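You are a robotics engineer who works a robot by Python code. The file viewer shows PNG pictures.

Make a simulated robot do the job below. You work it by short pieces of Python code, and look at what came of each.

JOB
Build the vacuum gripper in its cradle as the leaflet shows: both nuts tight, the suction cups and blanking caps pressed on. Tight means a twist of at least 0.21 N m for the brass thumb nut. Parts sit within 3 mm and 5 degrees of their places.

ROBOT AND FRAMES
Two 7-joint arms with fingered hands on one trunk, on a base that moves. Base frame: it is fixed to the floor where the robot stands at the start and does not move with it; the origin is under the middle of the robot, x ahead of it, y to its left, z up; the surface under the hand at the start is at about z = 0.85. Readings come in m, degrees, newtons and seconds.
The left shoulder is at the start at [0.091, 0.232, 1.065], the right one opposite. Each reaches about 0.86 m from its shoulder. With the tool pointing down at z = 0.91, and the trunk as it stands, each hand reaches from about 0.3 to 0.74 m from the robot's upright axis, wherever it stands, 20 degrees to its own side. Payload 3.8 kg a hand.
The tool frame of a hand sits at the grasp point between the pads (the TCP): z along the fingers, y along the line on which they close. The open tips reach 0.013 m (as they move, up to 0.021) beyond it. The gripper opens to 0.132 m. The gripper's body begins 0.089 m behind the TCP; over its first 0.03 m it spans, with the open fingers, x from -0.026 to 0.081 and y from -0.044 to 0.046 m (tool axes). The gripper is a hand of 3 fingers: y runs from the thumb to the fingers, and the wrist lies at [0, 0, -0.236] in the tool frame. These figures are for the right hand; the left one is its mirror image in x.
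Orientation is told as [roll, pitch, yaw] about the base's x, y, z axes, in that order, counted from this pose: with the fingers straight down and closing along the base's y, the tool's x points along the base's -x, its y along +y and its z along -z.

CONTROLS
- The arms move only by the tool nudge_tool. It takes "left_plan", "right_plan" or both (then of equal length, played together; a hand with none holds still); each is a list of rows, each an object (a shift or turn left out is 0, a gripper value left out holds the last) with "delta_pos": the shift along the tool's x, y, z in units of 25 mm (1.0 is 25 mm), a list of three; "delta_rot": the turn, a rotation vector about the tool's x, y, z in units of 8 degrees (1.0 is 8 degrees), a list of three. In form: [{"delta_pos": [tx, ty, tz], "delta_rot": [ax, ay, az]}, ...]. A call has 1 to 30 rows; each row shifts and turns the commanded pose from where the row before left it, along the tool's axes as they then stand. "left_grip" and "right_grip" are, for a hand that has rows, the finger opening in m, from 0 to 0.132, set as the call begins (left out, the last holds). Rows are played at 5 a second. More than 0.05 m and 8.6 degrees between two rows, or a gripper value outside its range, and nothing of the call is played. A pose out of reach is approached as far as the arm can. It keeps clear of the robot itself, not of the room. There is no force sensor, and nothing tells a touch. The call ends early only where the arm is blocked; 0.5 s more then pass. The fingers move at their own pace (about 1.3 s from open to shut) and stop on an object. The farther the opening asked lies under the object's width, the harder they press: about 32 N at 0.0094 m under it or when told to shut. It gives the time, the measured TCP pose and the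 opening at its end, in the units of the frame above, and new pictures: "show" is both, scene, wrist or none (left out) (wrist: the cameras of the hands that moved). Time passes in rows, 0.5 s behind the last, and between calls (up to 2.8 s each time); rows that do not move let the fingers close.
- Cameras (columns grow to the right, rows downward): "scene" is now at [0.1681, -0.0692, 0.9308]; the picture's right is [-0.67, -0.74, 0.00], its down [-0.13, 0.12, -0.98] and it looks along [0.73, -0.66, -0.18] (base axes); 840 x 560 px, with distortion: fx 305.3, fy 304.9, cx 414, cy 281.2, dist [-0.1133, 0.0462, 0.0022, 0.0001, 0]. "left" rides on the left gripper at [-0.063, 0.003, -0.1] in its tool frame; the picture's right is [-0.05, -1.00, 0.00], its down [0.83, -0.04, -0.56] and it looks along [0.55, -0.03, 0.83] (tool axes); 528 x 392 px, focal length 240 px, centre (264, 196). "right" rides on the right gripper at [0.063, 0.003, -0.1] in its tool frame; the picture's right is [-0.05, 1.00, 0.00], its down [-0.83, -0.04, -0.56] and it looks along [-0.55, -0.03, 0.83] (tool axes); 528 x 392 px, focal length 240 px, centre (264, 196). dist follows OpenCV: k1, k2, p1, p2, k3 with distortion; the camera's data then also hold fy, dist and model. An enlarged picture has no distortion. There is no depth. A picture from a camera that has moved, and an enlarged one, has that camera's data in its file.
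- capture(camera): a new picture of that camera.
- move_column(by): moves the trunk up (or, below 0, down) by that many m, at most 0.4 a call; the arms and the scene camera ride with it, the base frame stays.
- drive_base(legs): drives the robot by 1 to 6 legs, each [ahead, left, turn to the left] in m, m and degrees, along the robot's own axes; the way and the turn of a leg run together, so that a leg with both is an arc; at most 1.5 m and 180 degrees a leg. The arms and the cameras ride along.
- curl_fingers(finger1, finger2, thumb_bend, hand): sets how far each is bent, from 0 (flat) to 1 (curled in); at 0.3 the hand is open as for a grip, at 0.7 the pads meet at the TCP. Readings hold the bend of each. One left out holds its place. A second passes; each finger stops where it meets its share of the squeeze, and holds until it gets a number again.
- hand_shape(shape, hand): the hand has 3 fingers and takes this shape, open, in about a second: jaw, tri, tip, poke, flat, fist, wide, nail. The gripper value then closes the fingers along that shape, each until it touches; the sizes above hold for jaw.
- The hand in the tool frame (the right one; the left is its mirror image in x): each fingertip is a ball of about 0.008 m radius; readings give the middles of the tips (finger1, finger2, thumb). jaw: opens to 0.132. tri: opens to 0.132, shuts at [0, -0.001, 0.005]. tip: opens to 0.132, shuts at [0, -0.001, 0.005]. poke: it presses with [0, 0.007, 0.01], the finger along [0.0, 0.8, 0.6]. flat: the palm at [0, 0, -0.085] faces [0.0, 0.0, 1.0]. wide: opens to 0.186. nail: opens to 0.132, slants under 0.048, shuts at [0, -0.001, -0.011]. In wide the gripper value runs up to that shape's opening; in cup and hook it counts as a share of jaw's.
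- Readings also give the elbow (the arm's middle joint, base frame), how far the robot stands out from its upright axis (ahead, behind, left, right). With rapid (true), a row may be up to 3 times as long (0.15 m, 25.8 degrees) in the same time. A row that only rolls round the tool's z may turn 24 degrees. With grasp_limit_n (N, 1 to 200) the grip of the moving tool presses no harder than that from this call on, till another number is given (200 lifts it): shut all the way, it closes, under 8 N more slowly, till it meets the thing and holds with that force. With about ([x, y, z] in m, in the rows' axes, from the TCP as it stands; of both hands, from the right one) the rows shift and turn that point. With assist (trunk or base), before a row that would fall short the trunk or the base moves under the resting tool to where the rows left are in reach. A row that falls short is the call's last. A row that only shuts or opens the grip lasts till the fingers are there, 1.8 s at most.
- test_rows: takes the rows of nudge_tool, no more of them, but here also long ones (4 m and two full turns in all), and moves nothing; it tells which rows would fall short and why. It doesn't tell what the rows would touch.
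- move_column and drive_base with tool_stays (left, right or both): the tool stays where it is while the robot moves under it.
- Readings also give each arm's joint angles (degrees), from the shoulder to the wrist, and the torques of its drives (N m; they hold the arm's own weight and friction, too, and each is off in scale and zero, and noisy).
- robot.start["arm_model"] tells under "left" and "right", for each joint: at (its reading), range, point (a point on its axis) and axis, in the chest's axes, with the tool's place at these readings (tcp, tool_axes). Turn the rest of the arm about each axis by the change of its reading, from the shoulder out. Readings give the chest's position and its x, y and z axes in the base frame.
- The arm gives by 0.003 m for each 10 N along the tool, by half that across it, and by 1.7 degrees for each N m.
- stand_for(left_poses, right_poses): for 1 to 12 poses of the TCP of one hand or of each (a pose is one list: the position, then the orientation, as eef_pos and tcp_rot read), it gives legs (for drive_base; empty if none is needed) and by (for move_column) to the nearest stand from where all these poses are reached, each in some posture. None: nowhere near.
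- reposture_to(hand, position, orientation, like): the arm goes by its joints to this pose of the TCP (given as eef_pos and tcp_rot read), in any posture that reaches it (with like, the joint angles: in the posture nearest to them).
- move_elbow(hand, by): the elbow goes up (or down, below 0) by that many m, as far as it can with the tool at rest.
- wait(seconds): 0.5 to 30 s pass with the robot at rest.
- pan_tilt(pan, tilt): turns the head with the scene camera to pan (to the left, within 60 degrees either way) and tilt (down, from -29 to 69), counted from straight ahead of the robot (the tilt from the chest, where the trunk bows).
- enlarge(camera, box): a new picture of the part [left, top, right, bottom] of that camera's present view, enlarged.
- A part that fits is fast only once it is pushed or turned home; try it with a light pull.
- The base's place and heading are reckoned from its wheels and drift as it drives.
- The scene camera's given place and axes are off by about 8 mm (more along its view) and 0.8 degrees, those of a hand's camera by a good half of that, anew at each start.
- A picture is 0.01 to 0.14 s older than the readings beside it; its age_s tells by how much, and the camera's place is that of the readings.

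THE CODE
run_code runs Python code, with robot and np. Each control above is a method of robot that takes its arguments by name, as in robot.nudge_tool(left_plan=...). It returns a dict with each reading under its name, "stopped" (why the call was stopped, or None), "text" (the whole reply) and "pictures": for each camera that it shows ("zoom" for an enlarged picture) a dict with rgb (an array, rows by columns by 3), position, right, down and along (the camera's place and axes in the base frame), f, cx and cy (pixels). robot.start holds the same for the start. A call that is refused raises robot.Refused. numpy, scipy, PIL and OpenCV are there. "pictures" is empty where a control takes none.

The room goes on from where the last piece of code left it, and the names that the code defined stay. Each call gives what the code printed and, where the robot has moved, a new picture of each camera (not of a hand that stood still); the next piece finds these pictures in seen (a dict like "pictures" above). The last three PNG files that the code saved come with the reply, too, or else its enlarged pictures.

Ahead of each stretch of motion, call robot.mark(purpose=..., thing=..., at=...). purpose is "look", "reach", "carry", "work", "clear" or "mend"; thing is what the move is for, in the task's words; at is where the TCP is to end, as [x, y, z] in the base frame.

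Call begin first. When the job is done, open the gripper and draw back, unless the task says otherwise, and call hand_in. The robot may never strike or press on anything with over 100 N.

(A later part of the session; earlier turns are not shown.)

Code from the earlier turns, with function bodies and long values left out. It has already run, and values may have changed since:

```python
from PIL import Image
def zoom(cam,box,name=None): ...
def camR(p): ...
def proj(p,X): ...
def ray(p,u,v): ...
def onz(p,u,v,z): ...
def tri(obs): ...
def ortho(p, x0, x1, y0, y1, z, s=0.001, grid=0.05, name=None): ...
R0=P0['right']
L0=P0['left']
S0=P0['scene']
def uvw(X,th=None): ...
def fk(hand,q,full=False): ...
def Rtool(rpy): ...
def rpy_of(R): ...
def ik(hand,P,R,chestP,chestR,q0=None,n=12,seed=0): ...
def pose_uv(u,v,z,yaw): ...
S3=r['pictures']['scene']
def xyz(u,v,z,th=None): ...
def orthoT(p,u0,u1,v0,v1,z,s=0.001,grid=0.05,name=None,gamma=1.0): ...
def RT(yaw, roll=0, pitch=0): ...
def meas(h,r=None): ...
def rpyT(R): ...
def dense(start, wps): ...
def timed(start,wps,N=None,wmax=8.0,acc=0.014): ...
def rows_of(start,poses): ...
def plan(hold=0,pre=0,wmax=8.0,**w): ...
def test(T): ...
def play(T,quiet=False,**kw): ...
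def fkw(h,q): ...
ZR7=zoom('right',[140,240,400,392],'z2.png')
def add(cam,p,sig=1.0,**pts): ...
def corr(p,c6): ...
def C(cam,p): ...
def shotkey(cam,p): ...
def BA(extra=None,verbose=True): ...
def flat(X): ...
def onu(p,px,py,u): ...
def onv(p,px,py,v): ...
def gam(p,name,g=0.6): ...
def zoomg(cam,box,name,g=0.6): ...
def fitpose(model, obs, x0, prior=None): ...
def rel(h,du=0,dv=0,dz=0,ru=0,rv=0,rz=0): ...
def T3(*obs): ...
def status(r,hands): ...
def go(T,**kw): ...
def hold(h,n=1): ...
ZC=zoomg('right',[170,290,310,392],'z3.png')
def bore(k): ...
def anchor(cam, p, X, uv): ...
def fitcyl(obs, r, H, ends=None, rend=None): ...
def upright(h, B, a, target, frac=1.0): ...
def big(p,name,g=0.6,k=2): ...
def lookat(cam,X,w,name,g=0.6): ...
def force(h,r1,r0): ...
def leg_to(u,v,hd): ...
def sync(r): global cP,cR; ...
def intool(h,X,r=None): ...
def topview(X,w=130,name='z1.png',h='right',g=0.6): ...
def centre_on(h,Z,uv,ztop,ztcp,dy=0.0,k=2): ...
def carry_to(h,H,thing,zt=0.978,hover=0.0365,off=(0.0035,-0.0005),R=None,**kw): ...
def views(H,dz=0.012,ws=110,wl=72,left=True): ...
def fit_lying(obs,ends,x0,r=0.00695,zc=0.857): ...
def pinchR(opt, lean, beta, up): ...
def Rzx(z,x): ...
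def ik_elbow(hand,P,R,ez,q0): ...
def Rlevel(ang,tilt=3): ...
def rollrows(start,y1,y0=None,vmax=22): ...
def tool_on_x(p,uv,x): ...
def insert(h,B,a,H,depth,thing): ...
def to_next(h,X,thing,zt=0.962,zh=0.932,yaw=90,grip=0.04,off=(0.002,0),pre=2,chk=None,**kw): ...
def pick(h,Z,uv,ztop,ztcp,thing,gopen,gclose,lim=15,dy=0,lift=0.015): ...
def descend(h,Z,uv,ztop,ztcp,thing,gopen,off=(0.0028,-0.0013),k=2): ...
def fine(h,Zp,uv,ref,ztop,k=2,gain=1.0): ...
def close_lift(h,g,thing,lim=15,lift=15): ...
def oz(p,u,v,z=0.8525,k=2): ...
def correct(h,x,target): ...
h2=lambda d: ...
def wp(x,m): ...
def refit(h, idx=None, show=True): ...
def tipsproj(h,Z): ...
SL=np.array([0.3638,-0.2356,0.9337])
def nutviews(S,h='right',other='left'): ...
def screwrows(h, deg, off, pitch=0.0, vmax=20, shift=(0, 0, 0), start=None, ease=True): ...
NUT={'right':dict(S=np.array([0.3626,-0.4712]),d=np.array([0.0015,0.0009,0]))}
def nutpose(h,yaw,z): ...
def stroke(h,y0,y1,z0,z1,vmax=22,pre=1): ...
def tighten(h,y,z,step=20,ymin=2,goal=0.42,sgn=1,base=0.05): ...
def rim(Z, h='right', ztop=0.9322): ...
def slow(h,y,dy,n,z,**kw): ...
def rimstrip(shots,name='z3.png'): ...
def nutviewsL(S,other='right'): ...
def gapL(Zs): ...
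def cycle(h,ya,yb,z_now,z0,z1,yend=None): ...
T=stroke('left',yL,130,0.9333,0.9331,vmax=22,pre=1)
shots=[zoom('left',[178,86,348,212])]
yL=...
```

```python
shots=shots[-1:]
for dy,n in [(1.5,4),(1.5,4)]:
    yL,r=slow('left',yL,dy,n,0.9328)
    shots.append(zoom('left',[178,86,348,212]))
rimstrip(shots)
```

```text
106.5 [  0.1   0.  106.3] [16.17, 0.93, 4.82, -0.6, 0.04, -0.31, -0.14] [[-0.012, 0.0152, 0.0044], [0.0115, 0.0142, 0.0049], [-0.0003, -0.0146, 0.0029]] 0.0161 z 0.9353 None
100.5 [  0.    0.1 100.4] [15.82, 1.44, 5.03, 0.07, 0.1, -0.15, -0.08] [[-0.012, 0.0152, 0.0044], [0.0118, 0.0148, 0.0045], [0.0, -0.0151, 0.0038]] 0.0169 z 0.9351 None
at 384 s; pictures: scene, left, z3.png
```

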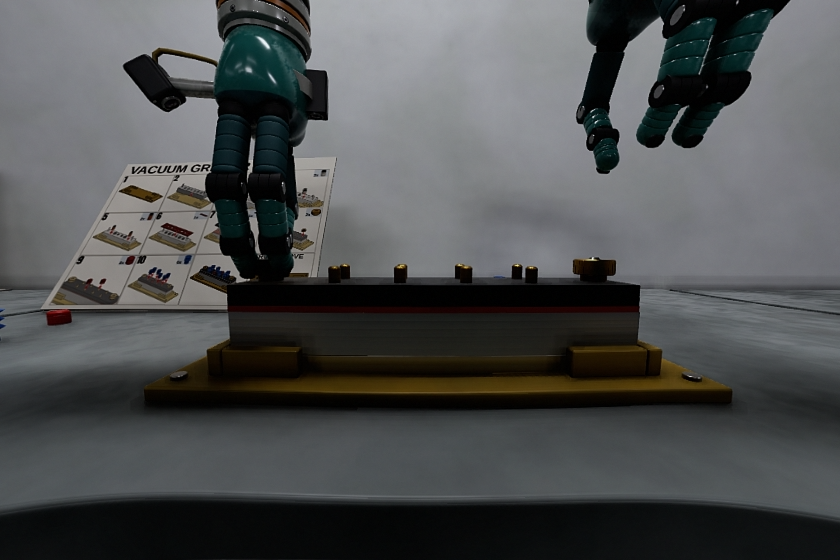

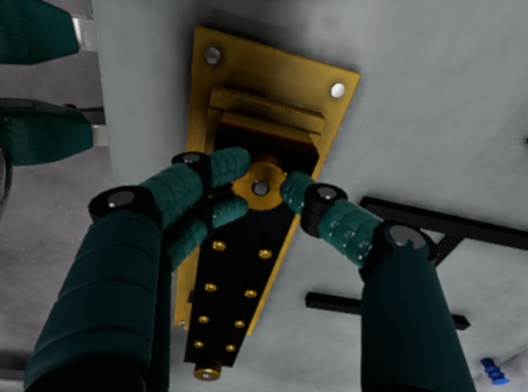

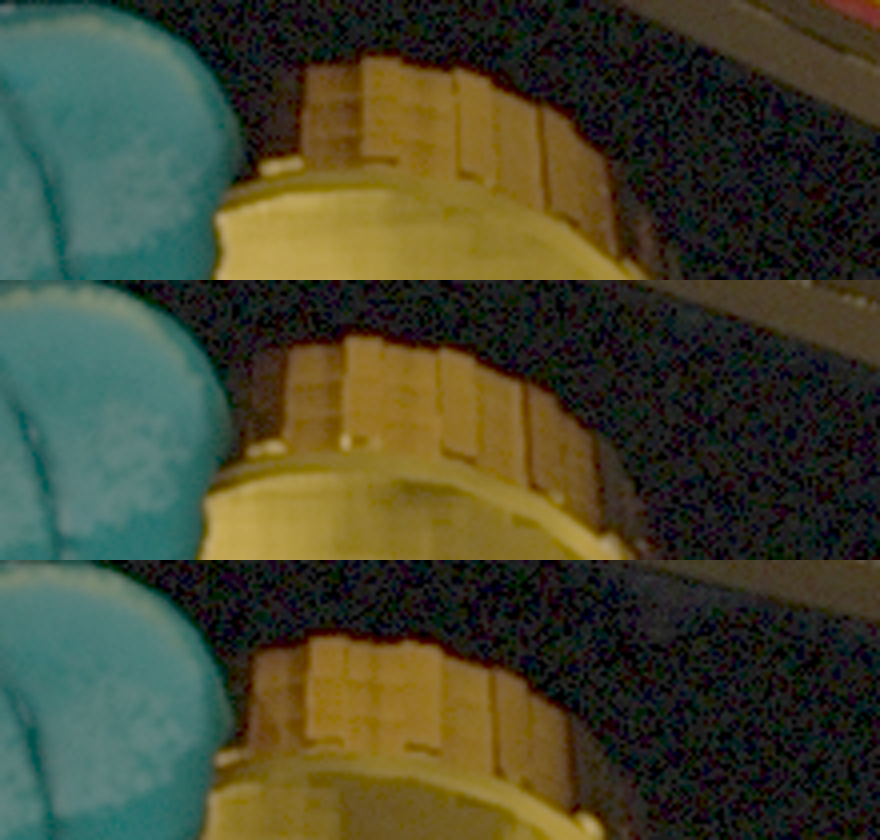

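```python
NUT['left']=dict(S=np.array([0.3628,-0.2336]),d=np.array([-0.0010,0.0013,0]))
T=stroke('left',yL,150,0.9328,0.9314,vmax=20,pre=1); yL=150
robot.mark(purpose='work',thing='second thumb nut',at=list(T['left'][-1][0]))
rfree=go(T,left_grip=0.034)
r=play(hold('left'),left_grip=0.016,grasp_limit_n=18)
Zs0=lookat('scene',SL+[0,0,0.003],140,'z2.png',0.45)
shots=[zoom('left',[178,86,348,212])]
for dy,n in [(2,5),(2,5),(2,5)]:
    yL,r=slow('left',yL,dy,n,0.9314)
    shots.append(zoom('left',[178,86,348,212]))
    t=np.array(r['left_fingertips']); sep=(t[0,1]+t[1,1])/2-t[2,1]
    if r['stopped'] or r['left_joint torques'][6]<-0.42 or sep<0.032: break
rimstrip(shots)
Zs=lookat('scene',SL+[0,0,0.003],140,'z1.png',0.45)
```

```text
left t 385.9 uvz [ 0.3646 -0.2338  0.9325] rpy [  0.    0.1 150.1] | meas-cmd mm [ 0.2 -0.8  1.1] deg [ 0.   0.1 -0.1] gap 0.034
   q [138.9, 68.8, -86.8, 122.5, -66.4, 84.2, 141.3] tq [16.47, 1.52, 5.08, -0.7, -0.07, 0.0, 0.0] 
   tips [[-0.0125, 0.0246, 0.0052], [0.0128, 0.0249, 0.0043], [-0.0004, -0.0257, 0.0037]] bend [0.6, 0.59, 0.6]
left t 387.2 uvz [ 0.3659 -0.234   0.9332] rpy [  0.   0. 150.] | meas-cmd mm [ 1.6 -1.1  1.8] deg [0. 0. 0.] gap 0.0221
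   q [138.8, 68.8, -86.8, 122.5, -66.4, 84.2, 141.1] tq [16.39, 1.16, 5.38, -0.6, 0.03, -0.6, -0.1] 
   tips [[-0.0123, 0.0181, 0.0041], [0.012, 0.0164, 0.0038], [0.0, -0.0184, 0.0029]] bend [0.64, 0.65, 0.63]
140 [  0.1  -0.1 139.9] [15.62, 1.06, 4.9, -0.98, -0.11, -0.22, -0.07] [[-0.0123, 0.0181, 0.0041], [0.0119, 0.0174, 0.0047], [0.0005, -0.0187, 0.0044]] 0.0214 z 0.9334 None
130 [  0.3   0.  130.3] [15.44, 1.77, 5.07, -0.35, -0.09, -0.05, -0.17] [[-0.0123, 0.0181, 0.0041], [0.0119, 0.0174, 0.0047], [0.0003, -0.0177, 0.0039]] 0.0209 z 0.9317 None
120 [  0.4   0.1 120.1] [15.25, 1.35, 5.14, -0.06, 0.25, 0.21, -0.18] [[-0.0123, 0.0181, 0.0041], [0.0117, 0.0164, 0.0052], [0.0003, -0.0177, 0.0039]] 0.0211 z 0.9317 None
at 391 s; pictures: scene, left, z2.png, z3.png, z1.png
```

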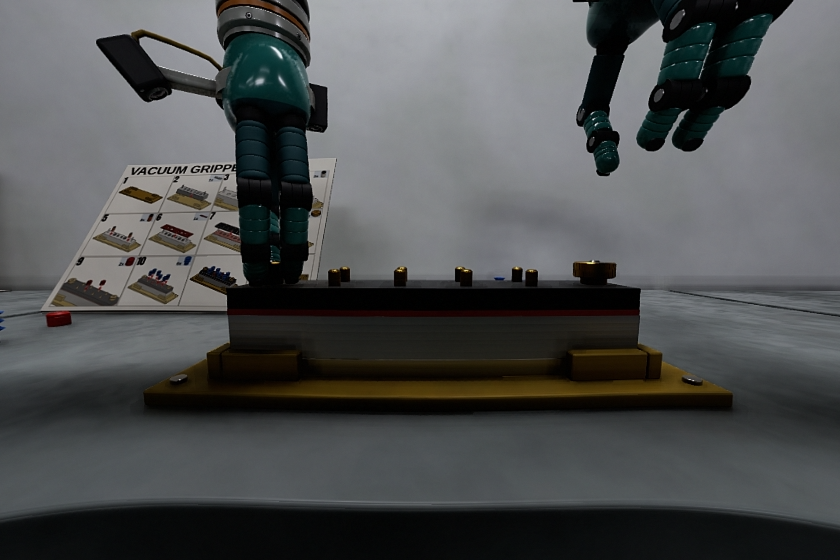

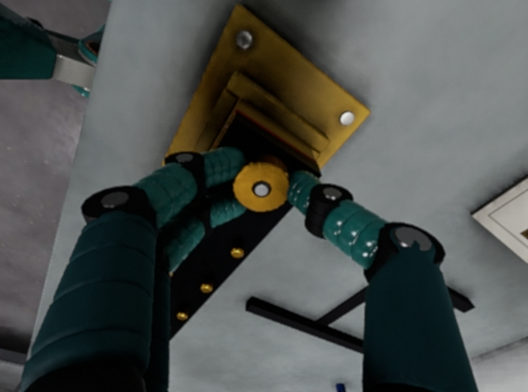

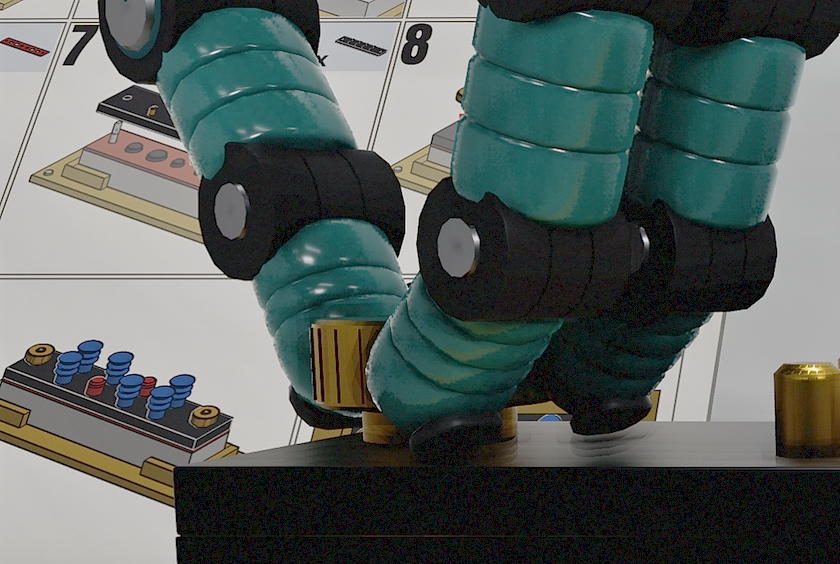

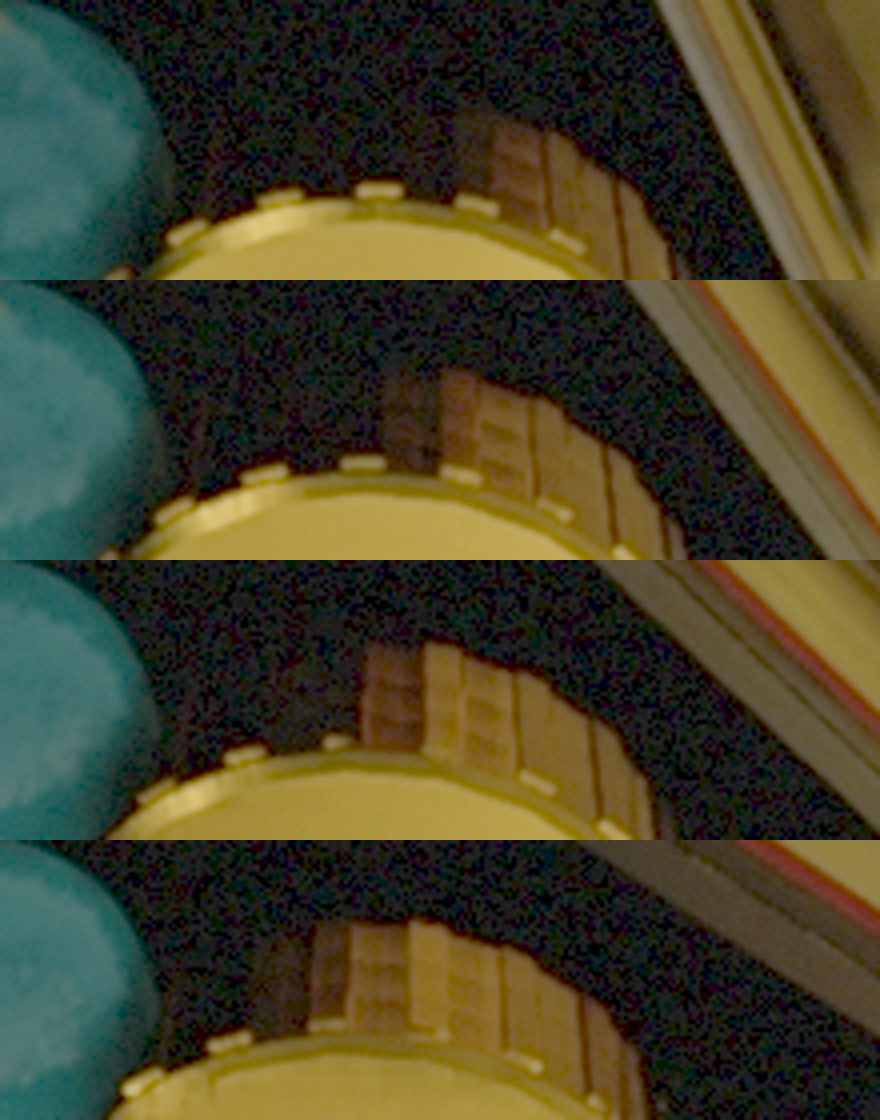

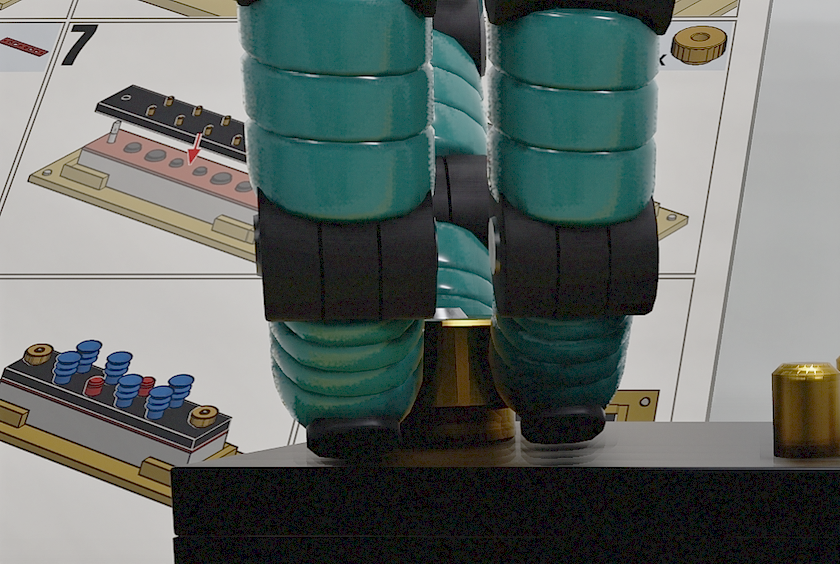

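```python
shots=shots[-1:]
for dy,n in [(2.5,8),(2.5,8),(2.5,8)]:
    yL,r=slow('left',yL,dy,n,0.9314)
    shots.append(zoom('left',[178,86,348,212]))
    t=np.array(r['left_fingertips']); sep=(t[0,1]+t[1,1])/2-t[2,1]
    if r['stopped'] or r['left_joint torques'][6]<-0.40 or sep<0.032: break
rimstrip(shots)
Zs,Zp,Zl=nutviewsL(SL,None)
```

```text
100.0 [  0.1  -0.1 100.2] [16.49, 2.1, 5.37, -0.85, -0.28, 0.46, -0.21] [[-0.0123, 0.0181, 0.0041], [0.0125, 0.0162, 0.0038], [-0.0006, -0.018, 0.0023]] 0.0212 z 0.932 None
80.0 [-0.1  0.1 80.2] [17.7, 3.92, 5.17, -1.06, -0.9, 0.86, -0.41] [[-0.012, 0.0193, 0.0052], [0.0122, 0.0151, 0.0041], [-0.0006, -0.018, 0.0023]] 0.0219 z 0.932 None
at 395 s; pictures: scene, left, z3.png, z1.png, z2.png
```

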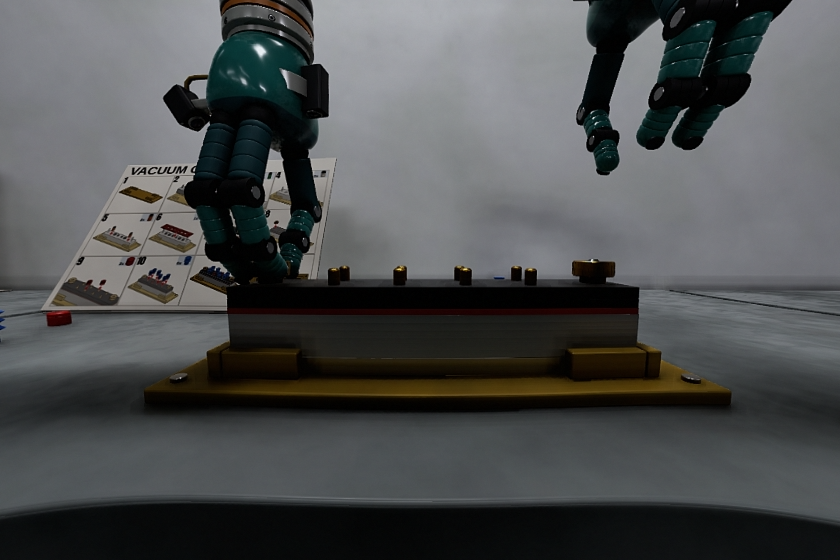

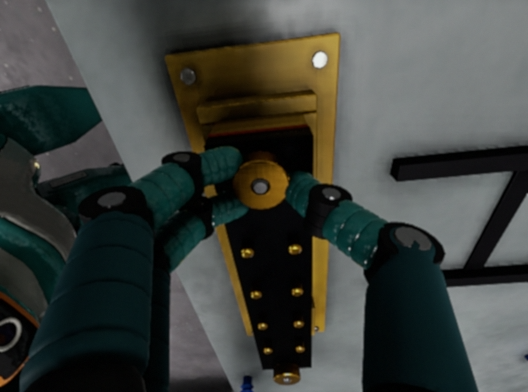

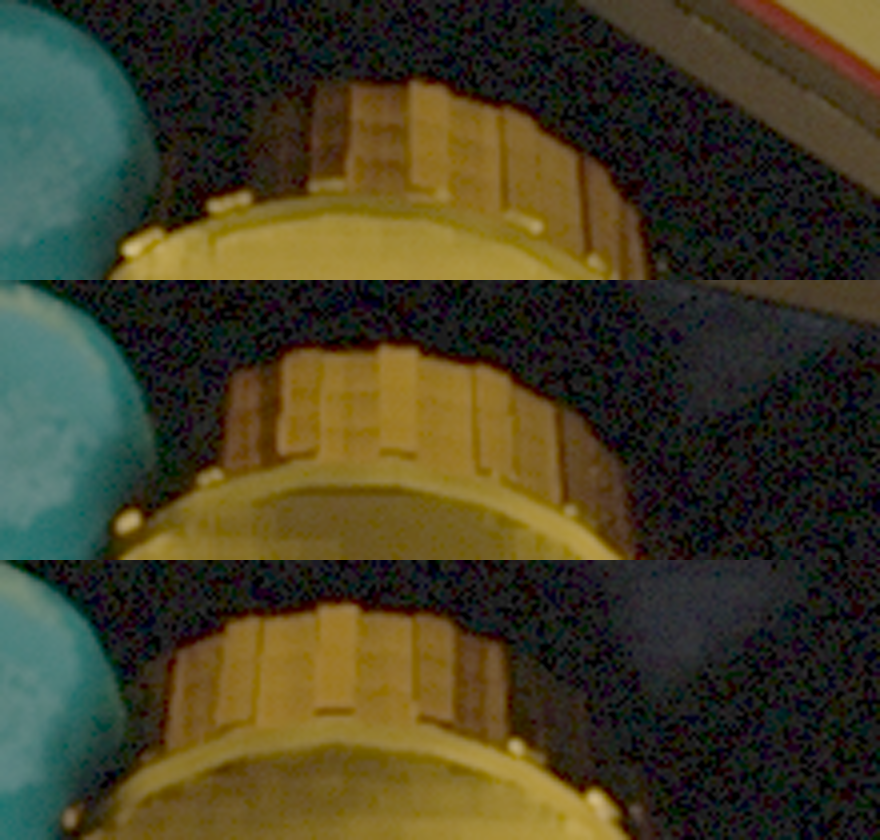

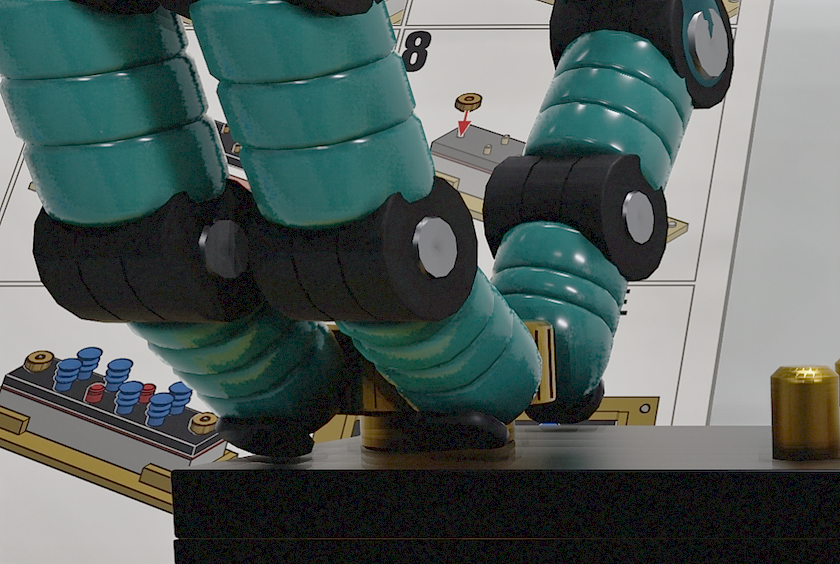

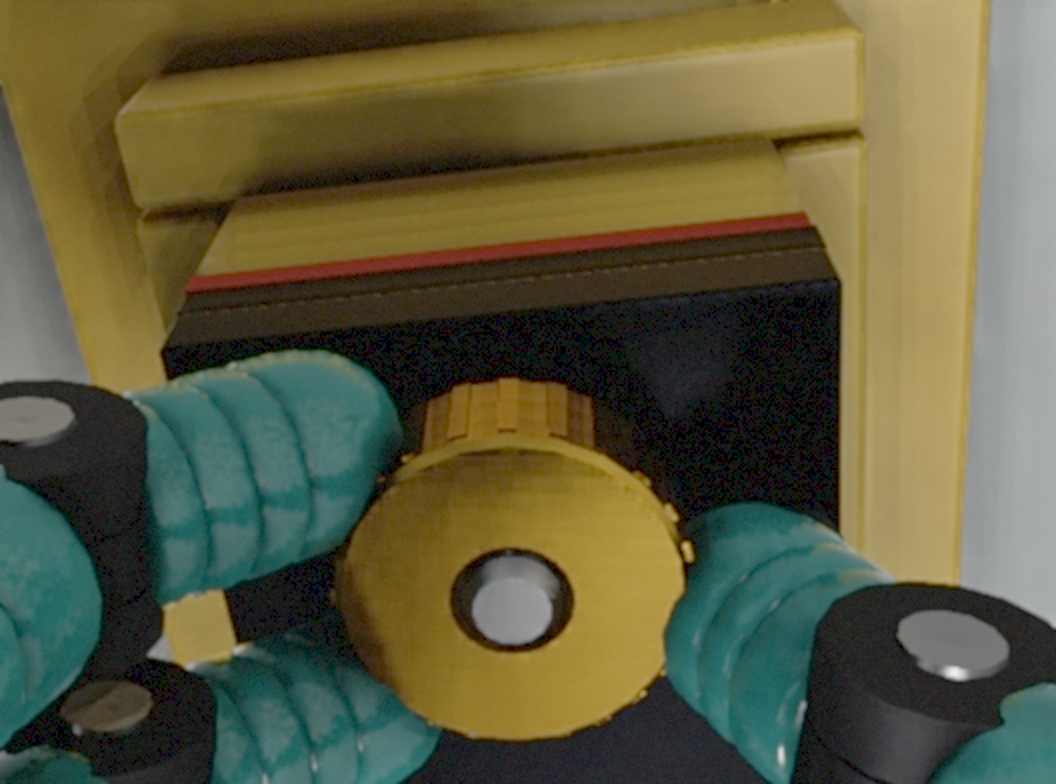

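```python
shots=shots[-1:]
for dy,n in [(2,5)]:
    yL,r=slow('left',yL,dy,n,0.9314)
    shots.append(zoom('left',[178,86,348,212]))
rimstrip(shots)
Zs,Zp,Zl=nutviewsL(SL,None)
```

```text
70.0 [ 0.3  0.2 70.1] [15.76, 4.25, 4.57, -1.44, -0.96, 2.13, -0.36] [[-0.0125, 0.0201, 0.0039], [0.0125, 0.0145, 0.0044], [-0.0007, -0.0174, 0.0028]] 0.0204 z 0.932 None
at 396 s; pictures: scene, left, z3.png, z1.png, z2.png
```

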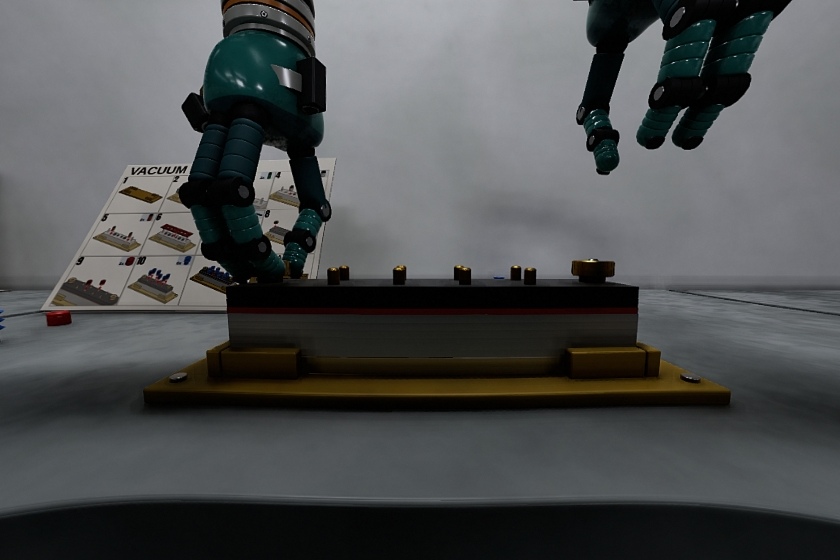

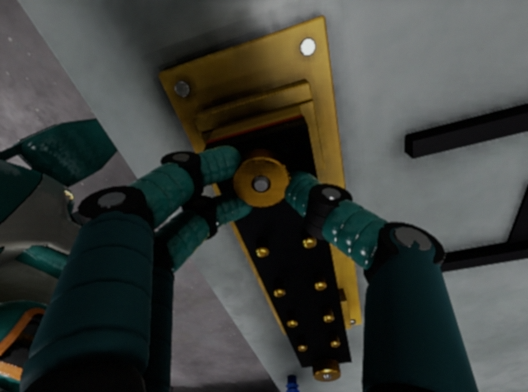

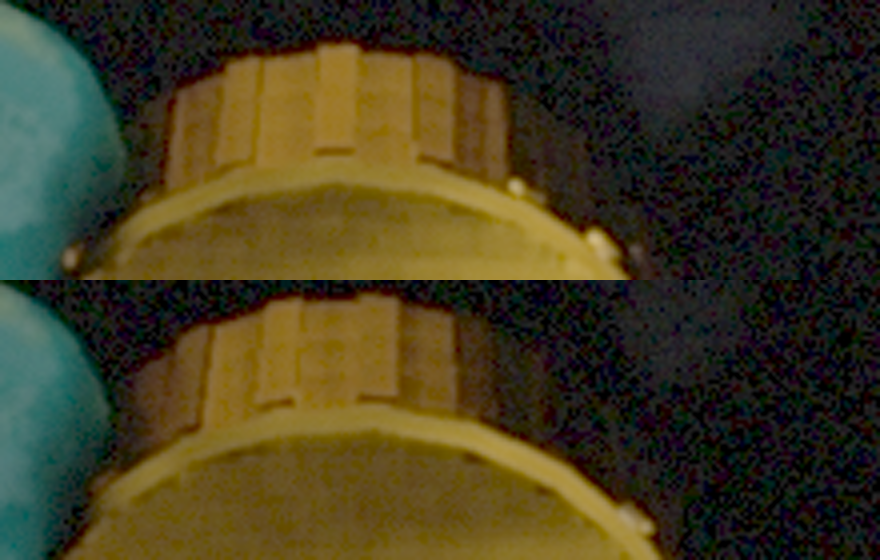

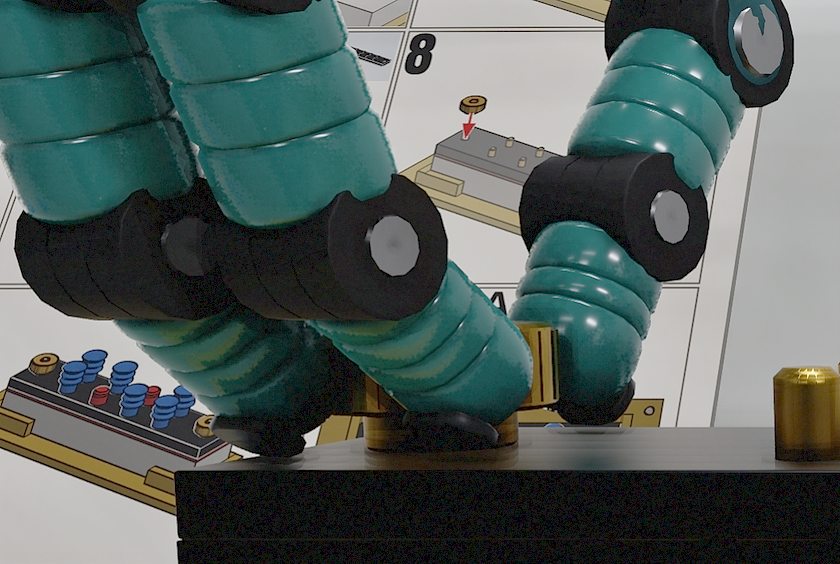

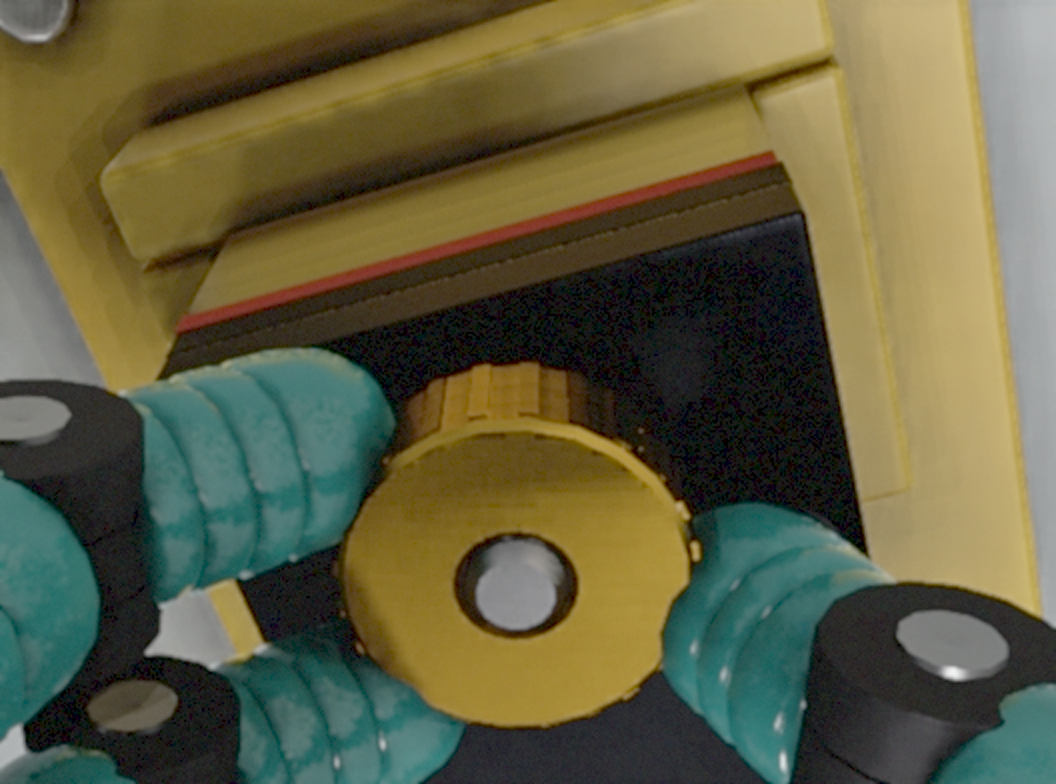

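```python
pS=robot.capture(camera='scene')['pictures']['scene']
pR=robot.capture(camera='right')['pictures']['right']
Z1=zoomg('scene',[20,140,380,330],'z1.png',0.6)
Z2=zoom('right',[100,270,264,392]); big(Z2,'z2.png',0.6)
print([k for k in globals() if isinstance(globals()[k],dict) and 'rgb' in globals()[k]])
for k in [k for k in globals() if isinstance(globals()[k],dict) and 'rgb' in globals()[k]]:
    p=globals()[k]; uv=proj(p,xyz(0.817,-0.011,0.857)); H_,W_=p['rgb'].shape[:2]
    if 0<uv[0]<W_ and 0<uv[1]<H_: print(k,uvw(p['position']).round(3),uv.round(0),p['f'],p['rgb'].shape)
```

```text
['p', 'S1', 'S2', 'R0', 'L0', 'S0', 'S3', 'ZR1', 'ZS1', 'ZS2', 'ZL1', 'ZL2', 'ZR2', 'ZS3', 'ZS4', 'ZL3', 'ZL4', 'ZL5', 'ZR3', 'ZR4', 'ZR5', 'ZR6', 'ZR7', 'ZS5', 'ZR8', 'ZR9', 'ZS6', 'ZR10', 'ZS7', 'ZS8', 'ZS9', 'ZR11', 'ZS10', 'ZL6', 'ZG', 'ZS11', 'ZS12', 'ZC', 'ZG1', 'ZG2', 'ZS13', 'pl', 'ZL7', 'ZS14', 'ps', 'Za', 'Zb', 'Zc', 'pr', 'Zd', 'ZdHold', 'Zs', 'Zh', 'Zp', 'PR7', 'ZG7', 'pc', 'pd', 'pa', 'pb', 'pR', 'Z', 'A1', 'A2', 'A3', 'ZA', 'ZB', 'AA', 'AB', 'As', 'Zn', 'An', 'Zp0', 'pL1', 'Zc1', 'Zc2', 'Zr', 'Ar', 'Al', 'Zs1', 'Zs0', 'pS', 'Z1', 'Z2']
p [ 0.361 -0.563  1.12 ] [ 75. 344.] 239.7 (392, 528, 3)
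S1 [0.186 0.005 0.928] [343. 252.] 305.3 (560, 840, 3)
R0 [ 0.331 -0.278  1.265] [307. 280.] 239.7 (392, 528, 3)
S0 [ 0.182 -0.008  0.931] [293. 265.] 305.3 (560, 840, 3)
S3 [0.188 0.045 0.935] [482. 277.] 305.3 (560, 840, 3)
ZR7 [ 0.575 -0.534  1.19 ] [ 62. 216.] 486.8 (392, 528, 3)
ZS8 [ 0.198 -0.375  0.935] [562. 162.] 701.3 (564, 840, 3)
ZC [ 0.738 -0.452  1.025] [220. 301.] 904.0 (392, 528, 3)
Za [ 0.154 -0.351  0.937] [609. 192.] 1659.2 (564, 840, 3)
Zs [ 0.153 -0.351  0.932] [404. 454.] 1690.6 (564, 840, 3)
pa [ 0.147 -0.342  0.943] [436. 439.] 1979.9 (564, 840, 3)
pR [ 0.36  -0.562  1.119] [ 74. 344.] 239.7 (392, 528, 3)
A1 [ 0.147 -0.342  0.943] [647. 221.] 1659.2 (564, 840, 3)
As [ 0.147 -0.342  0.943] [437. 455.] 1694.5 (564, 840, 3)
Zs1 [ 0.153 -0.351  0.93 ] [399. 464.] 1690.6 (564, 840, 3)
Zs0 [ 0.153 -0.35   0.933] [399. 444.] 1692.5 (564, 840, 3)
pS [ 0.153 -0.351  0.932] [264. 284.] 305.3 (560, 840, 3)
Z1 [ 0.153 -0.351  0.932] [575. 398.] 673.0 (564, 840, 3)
at 396 s; pictures: z1.png, z2.png
```

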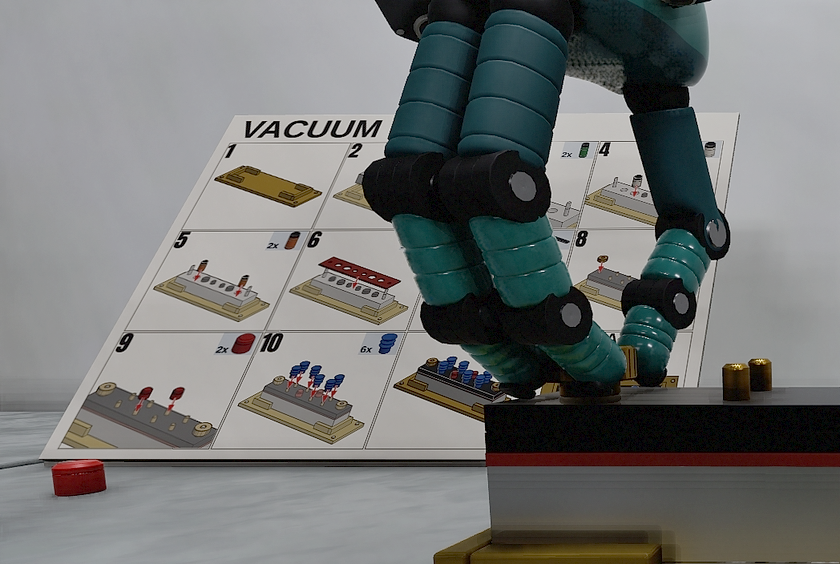

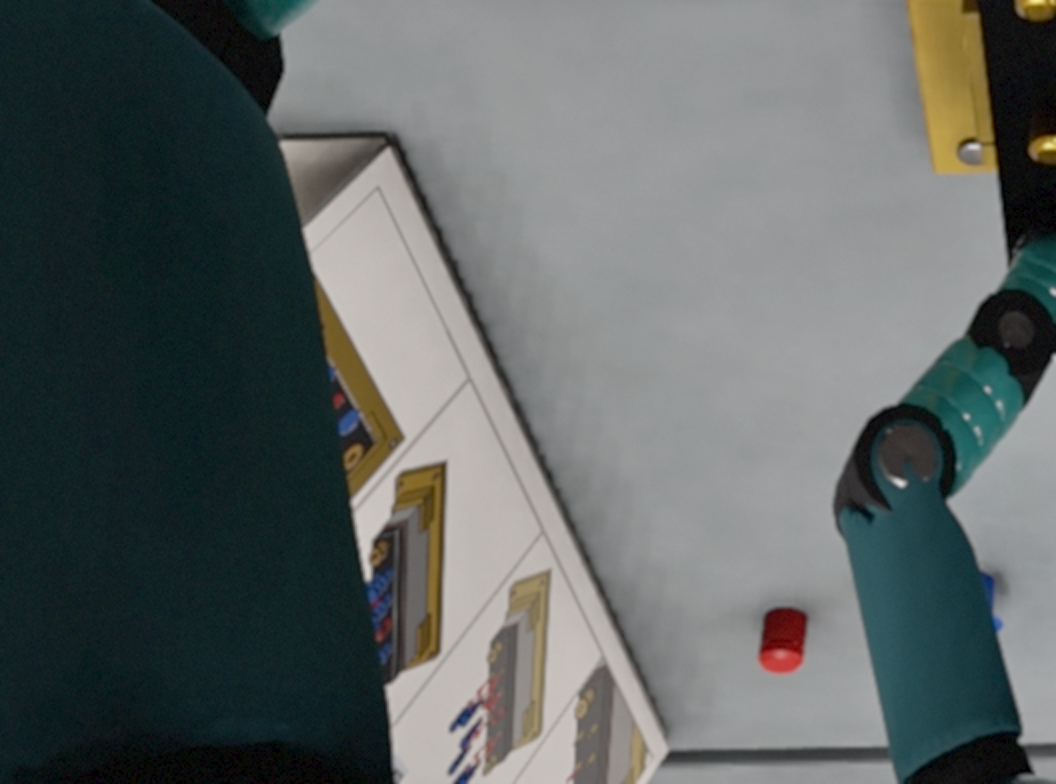

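```python
big(R0,'z1.png',0.7); big(ZC,'z2.png',0.6); big(ZR7,'z3.png',0.6)
A=C('scene',Z1); B=C('right',Z2)
for nm,uv in {'BL':(39,459),'capTop':(78,464)}.items(): print(nm,uvw(onz(A,*uv,0.853)),uvw(onz(A,*uv,0.865)))
print('BR',uvw(onz(B,392/2,146/2,0.856)),'BL',uvw(onz(B,668/2,752/2,0.856)),'cap',uvw(onz(B,781/2,655/2,0.866)))
X,e=tri([(A,39,459),(B,668/2,752/2)]); print('BL',uvw(X),e)
X,e=tri([(A,78,464),(B,781/2,655/2)]); print('cap',uvw(X),e)
print('TR on v=-0.18',onv(A,739,113,-0.18),onv(A,739,113,-0.17),'TL',onv(A,235,116,0.19),onv(A,235,116,0.2))
```

```text
BL [0.583 0.242 0.853] [0.5213 0.1594 0.865 ]
capTop [0.5662 0.1948 0.853 ] [0.5069 0.1188 0.865 ]
BR [ 0.5685 -0.1911  0.856 ] BL [0.5741 0.2355 0.856 ] cap [0.5047 0.1138 0.866 ]
BL [0.5734 0.2303 0.8562] [array([-2.2, -1.9]), array([-0.4, -2.2])]
cap [0.5052 0.1164 0.8652] [array([0.3, 0.3]), array([0.1, 0.3])]
TR on v=-0.18 [ 0.7737 -0.18    1.1314] [ 0.8123 -0.17    1.1434] TL [0.6851 0.19   1.1036] [0.6952 0.2    1.1067]
at 396 s; pictures: z1.png, z2.png, z3.png
```

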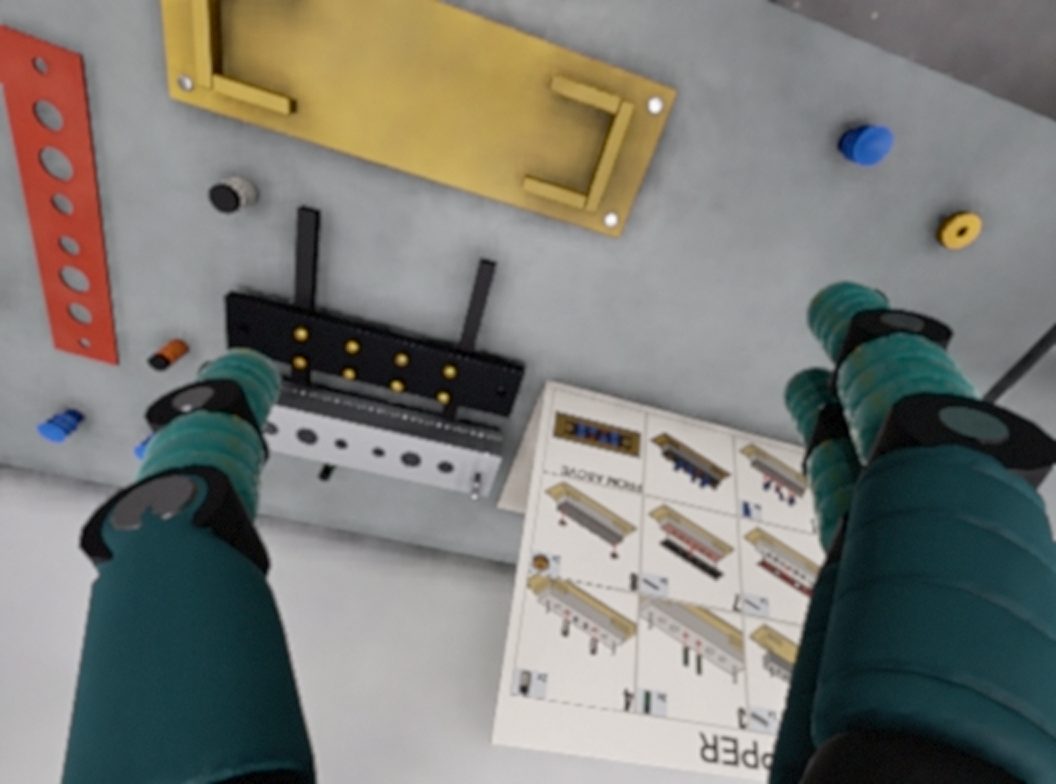

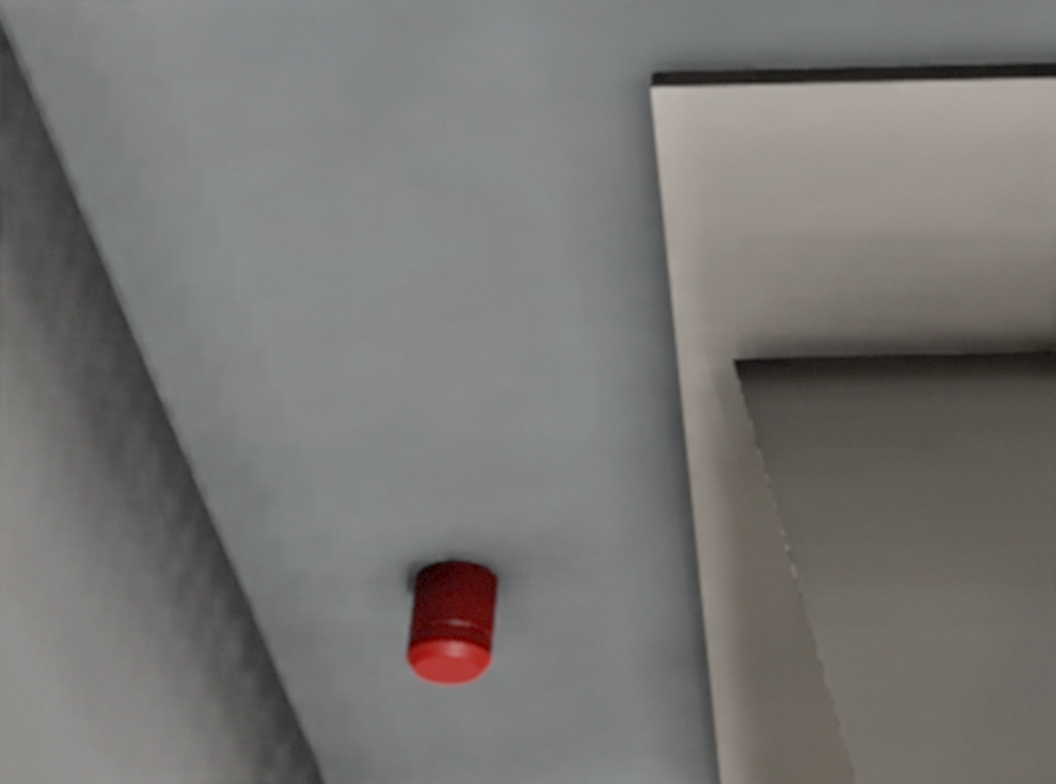

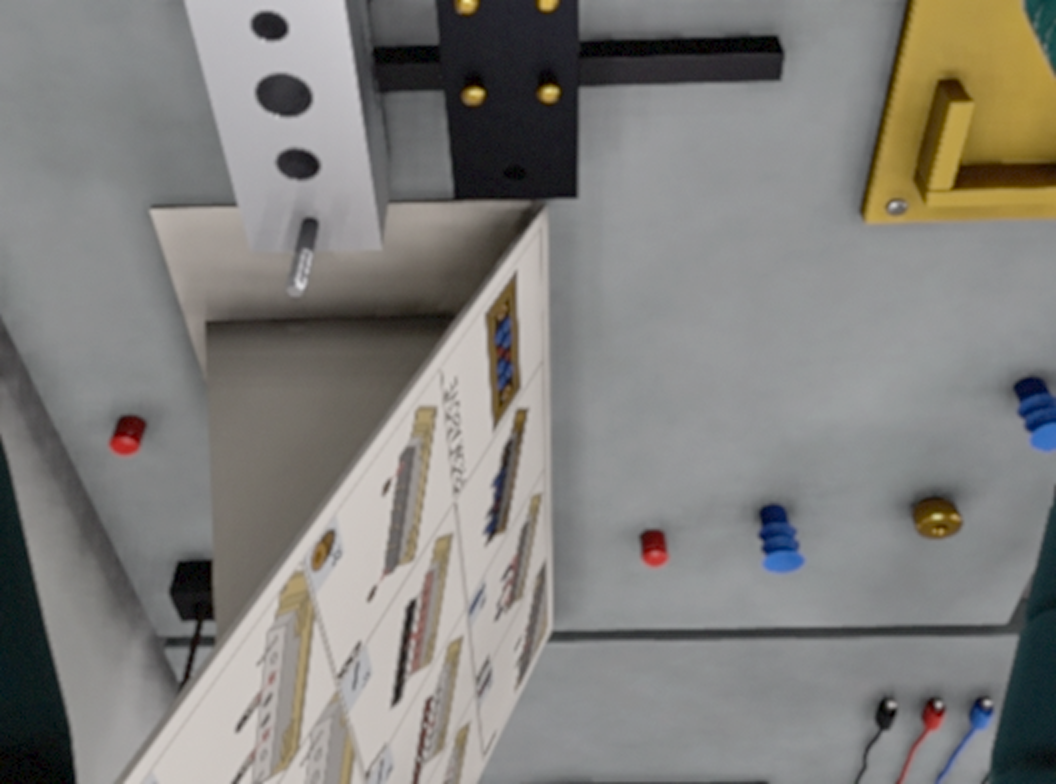

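```python
c1=C('right',ZC); c2=C('right',ZR7); c0=C('right',R0)
X,e=tri([(c1,448/2,663/2),(c2,125/2,441/2)]); print('cap',uvw(X),e,uvw(onz(c1,448/2,663/2,0.8652)),uvw(onz(c2,125/2,441/2,0.8652)))
print('cap dia',np.linalg.norm(onz(c1,408/2,655/2,0.864)-onz(c1,491/2,655/2,0.864)))
X,e=tri([(c1,651/2,87/2),(c2,151/2,209/2),(c0,499/2,507/2)]); print('base corner',uvw(X),e)
X,e=tri([(c1,735/2,360/2),(c2,207/2,322/2)]); print('prop foot',uvw(X),e)
print('prop edge up',onv(c1,855/2,784/2,uvw(X)[1]),onv(c2,215/2,640/2,uvw(X)[1]))
for uv in [(0,20),(170,400),(325,784)]: print('wall',uvw(onz(c1,uv[0]/2,uv[1]/2,0.85)))
for uv in [(0,320),(160,635)]: print('wall',uvw(onz(c2,uv[0]/2,uv[1]/2,0.85)))
for uv in [(0,465),(500,565)]: print('wall',uvw(onz(c0,uv[0]/2,uv[1]/2,0.85)))
X,e=tri([(A,739,113),(c0,494/2,743/2)]); print('TR',uvw(X),e)
print('TR plane',onv(c0,494/2,743/2,-0.191),onv(A,739,113,-0.191),'TL',onv(A,235,116,0.231))
print('black box',uvw(onz(c2,175/2,562/2,0.85)),uvw(onz(c2,172/2,592/2,0.87)))
print('wall upper',[uvw(ray(c2,*uv)) for uv in [(0,220),(38,390)]])
big(L0,'z1.png',0.7); Image.fromarray(((S0['rgb']/255.)**0.7*255).astype('uint8')).save('z2.png'); Image.fromarray(((S3['rgb']/255.)**0.7*255).astype('uint8')).save('z3.png')
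```

```text
cap [ 0.813  -0.0258  0.8685] [array([ 2.4, -2.9]), array([-1. ,  0.9])] [ 0.8159 -0.014   0.8652] [ 0.8138 -0.0223  0.8652]
cap dia 0.01725598890696373
base corner [ 0.7632 -0.1894  0.8507] [array([-2.7, -0.5]), array([0.4, 1.3]), array([-0.3, -0.4])]
prop foot [ 0.7523 -0.1086  0.8528] [array([ 0.3, -0.5]), array([-0.1,  0.1])]
prop edge up [ 0.7343 -0.1086  0.9161] [ 0.7087 -0.1086  1.0058]
wall [ 0.8627 -0.2094  0.85  ]
wall [ 0.8612 -0.0919  0.85  ]
wall [0.8631 0.0975 0.85  ]
wall [ 0.8643 -0.1104  0.85  ]
wall [0.8605 0.2445 0.85  ]
wall [ 0.87   -0.7585  0.85  ]
wall [ 0.8724 -0.1582  0.85  ]
TR [ 0.7211 -0.1908  1.1153] [array([-3.4, -0.1]), array([-1.9,  0. ])]
TR plane [ 0.708 -0.191  1.12 ] [ 0.7312 -0.191   1.1183] TL [0.7266 0.231  1.1164]
black box [0.8263 0.1417 0.85  ] [0.822  0.1397 0.87  ]
wall upper [array([ 0.4566,  0.7505, -0.4778]), array([ 0.3585,  0.8881, -0.2877])]
at 396 s; pictures: z1.png, z2.png, z3.png
```

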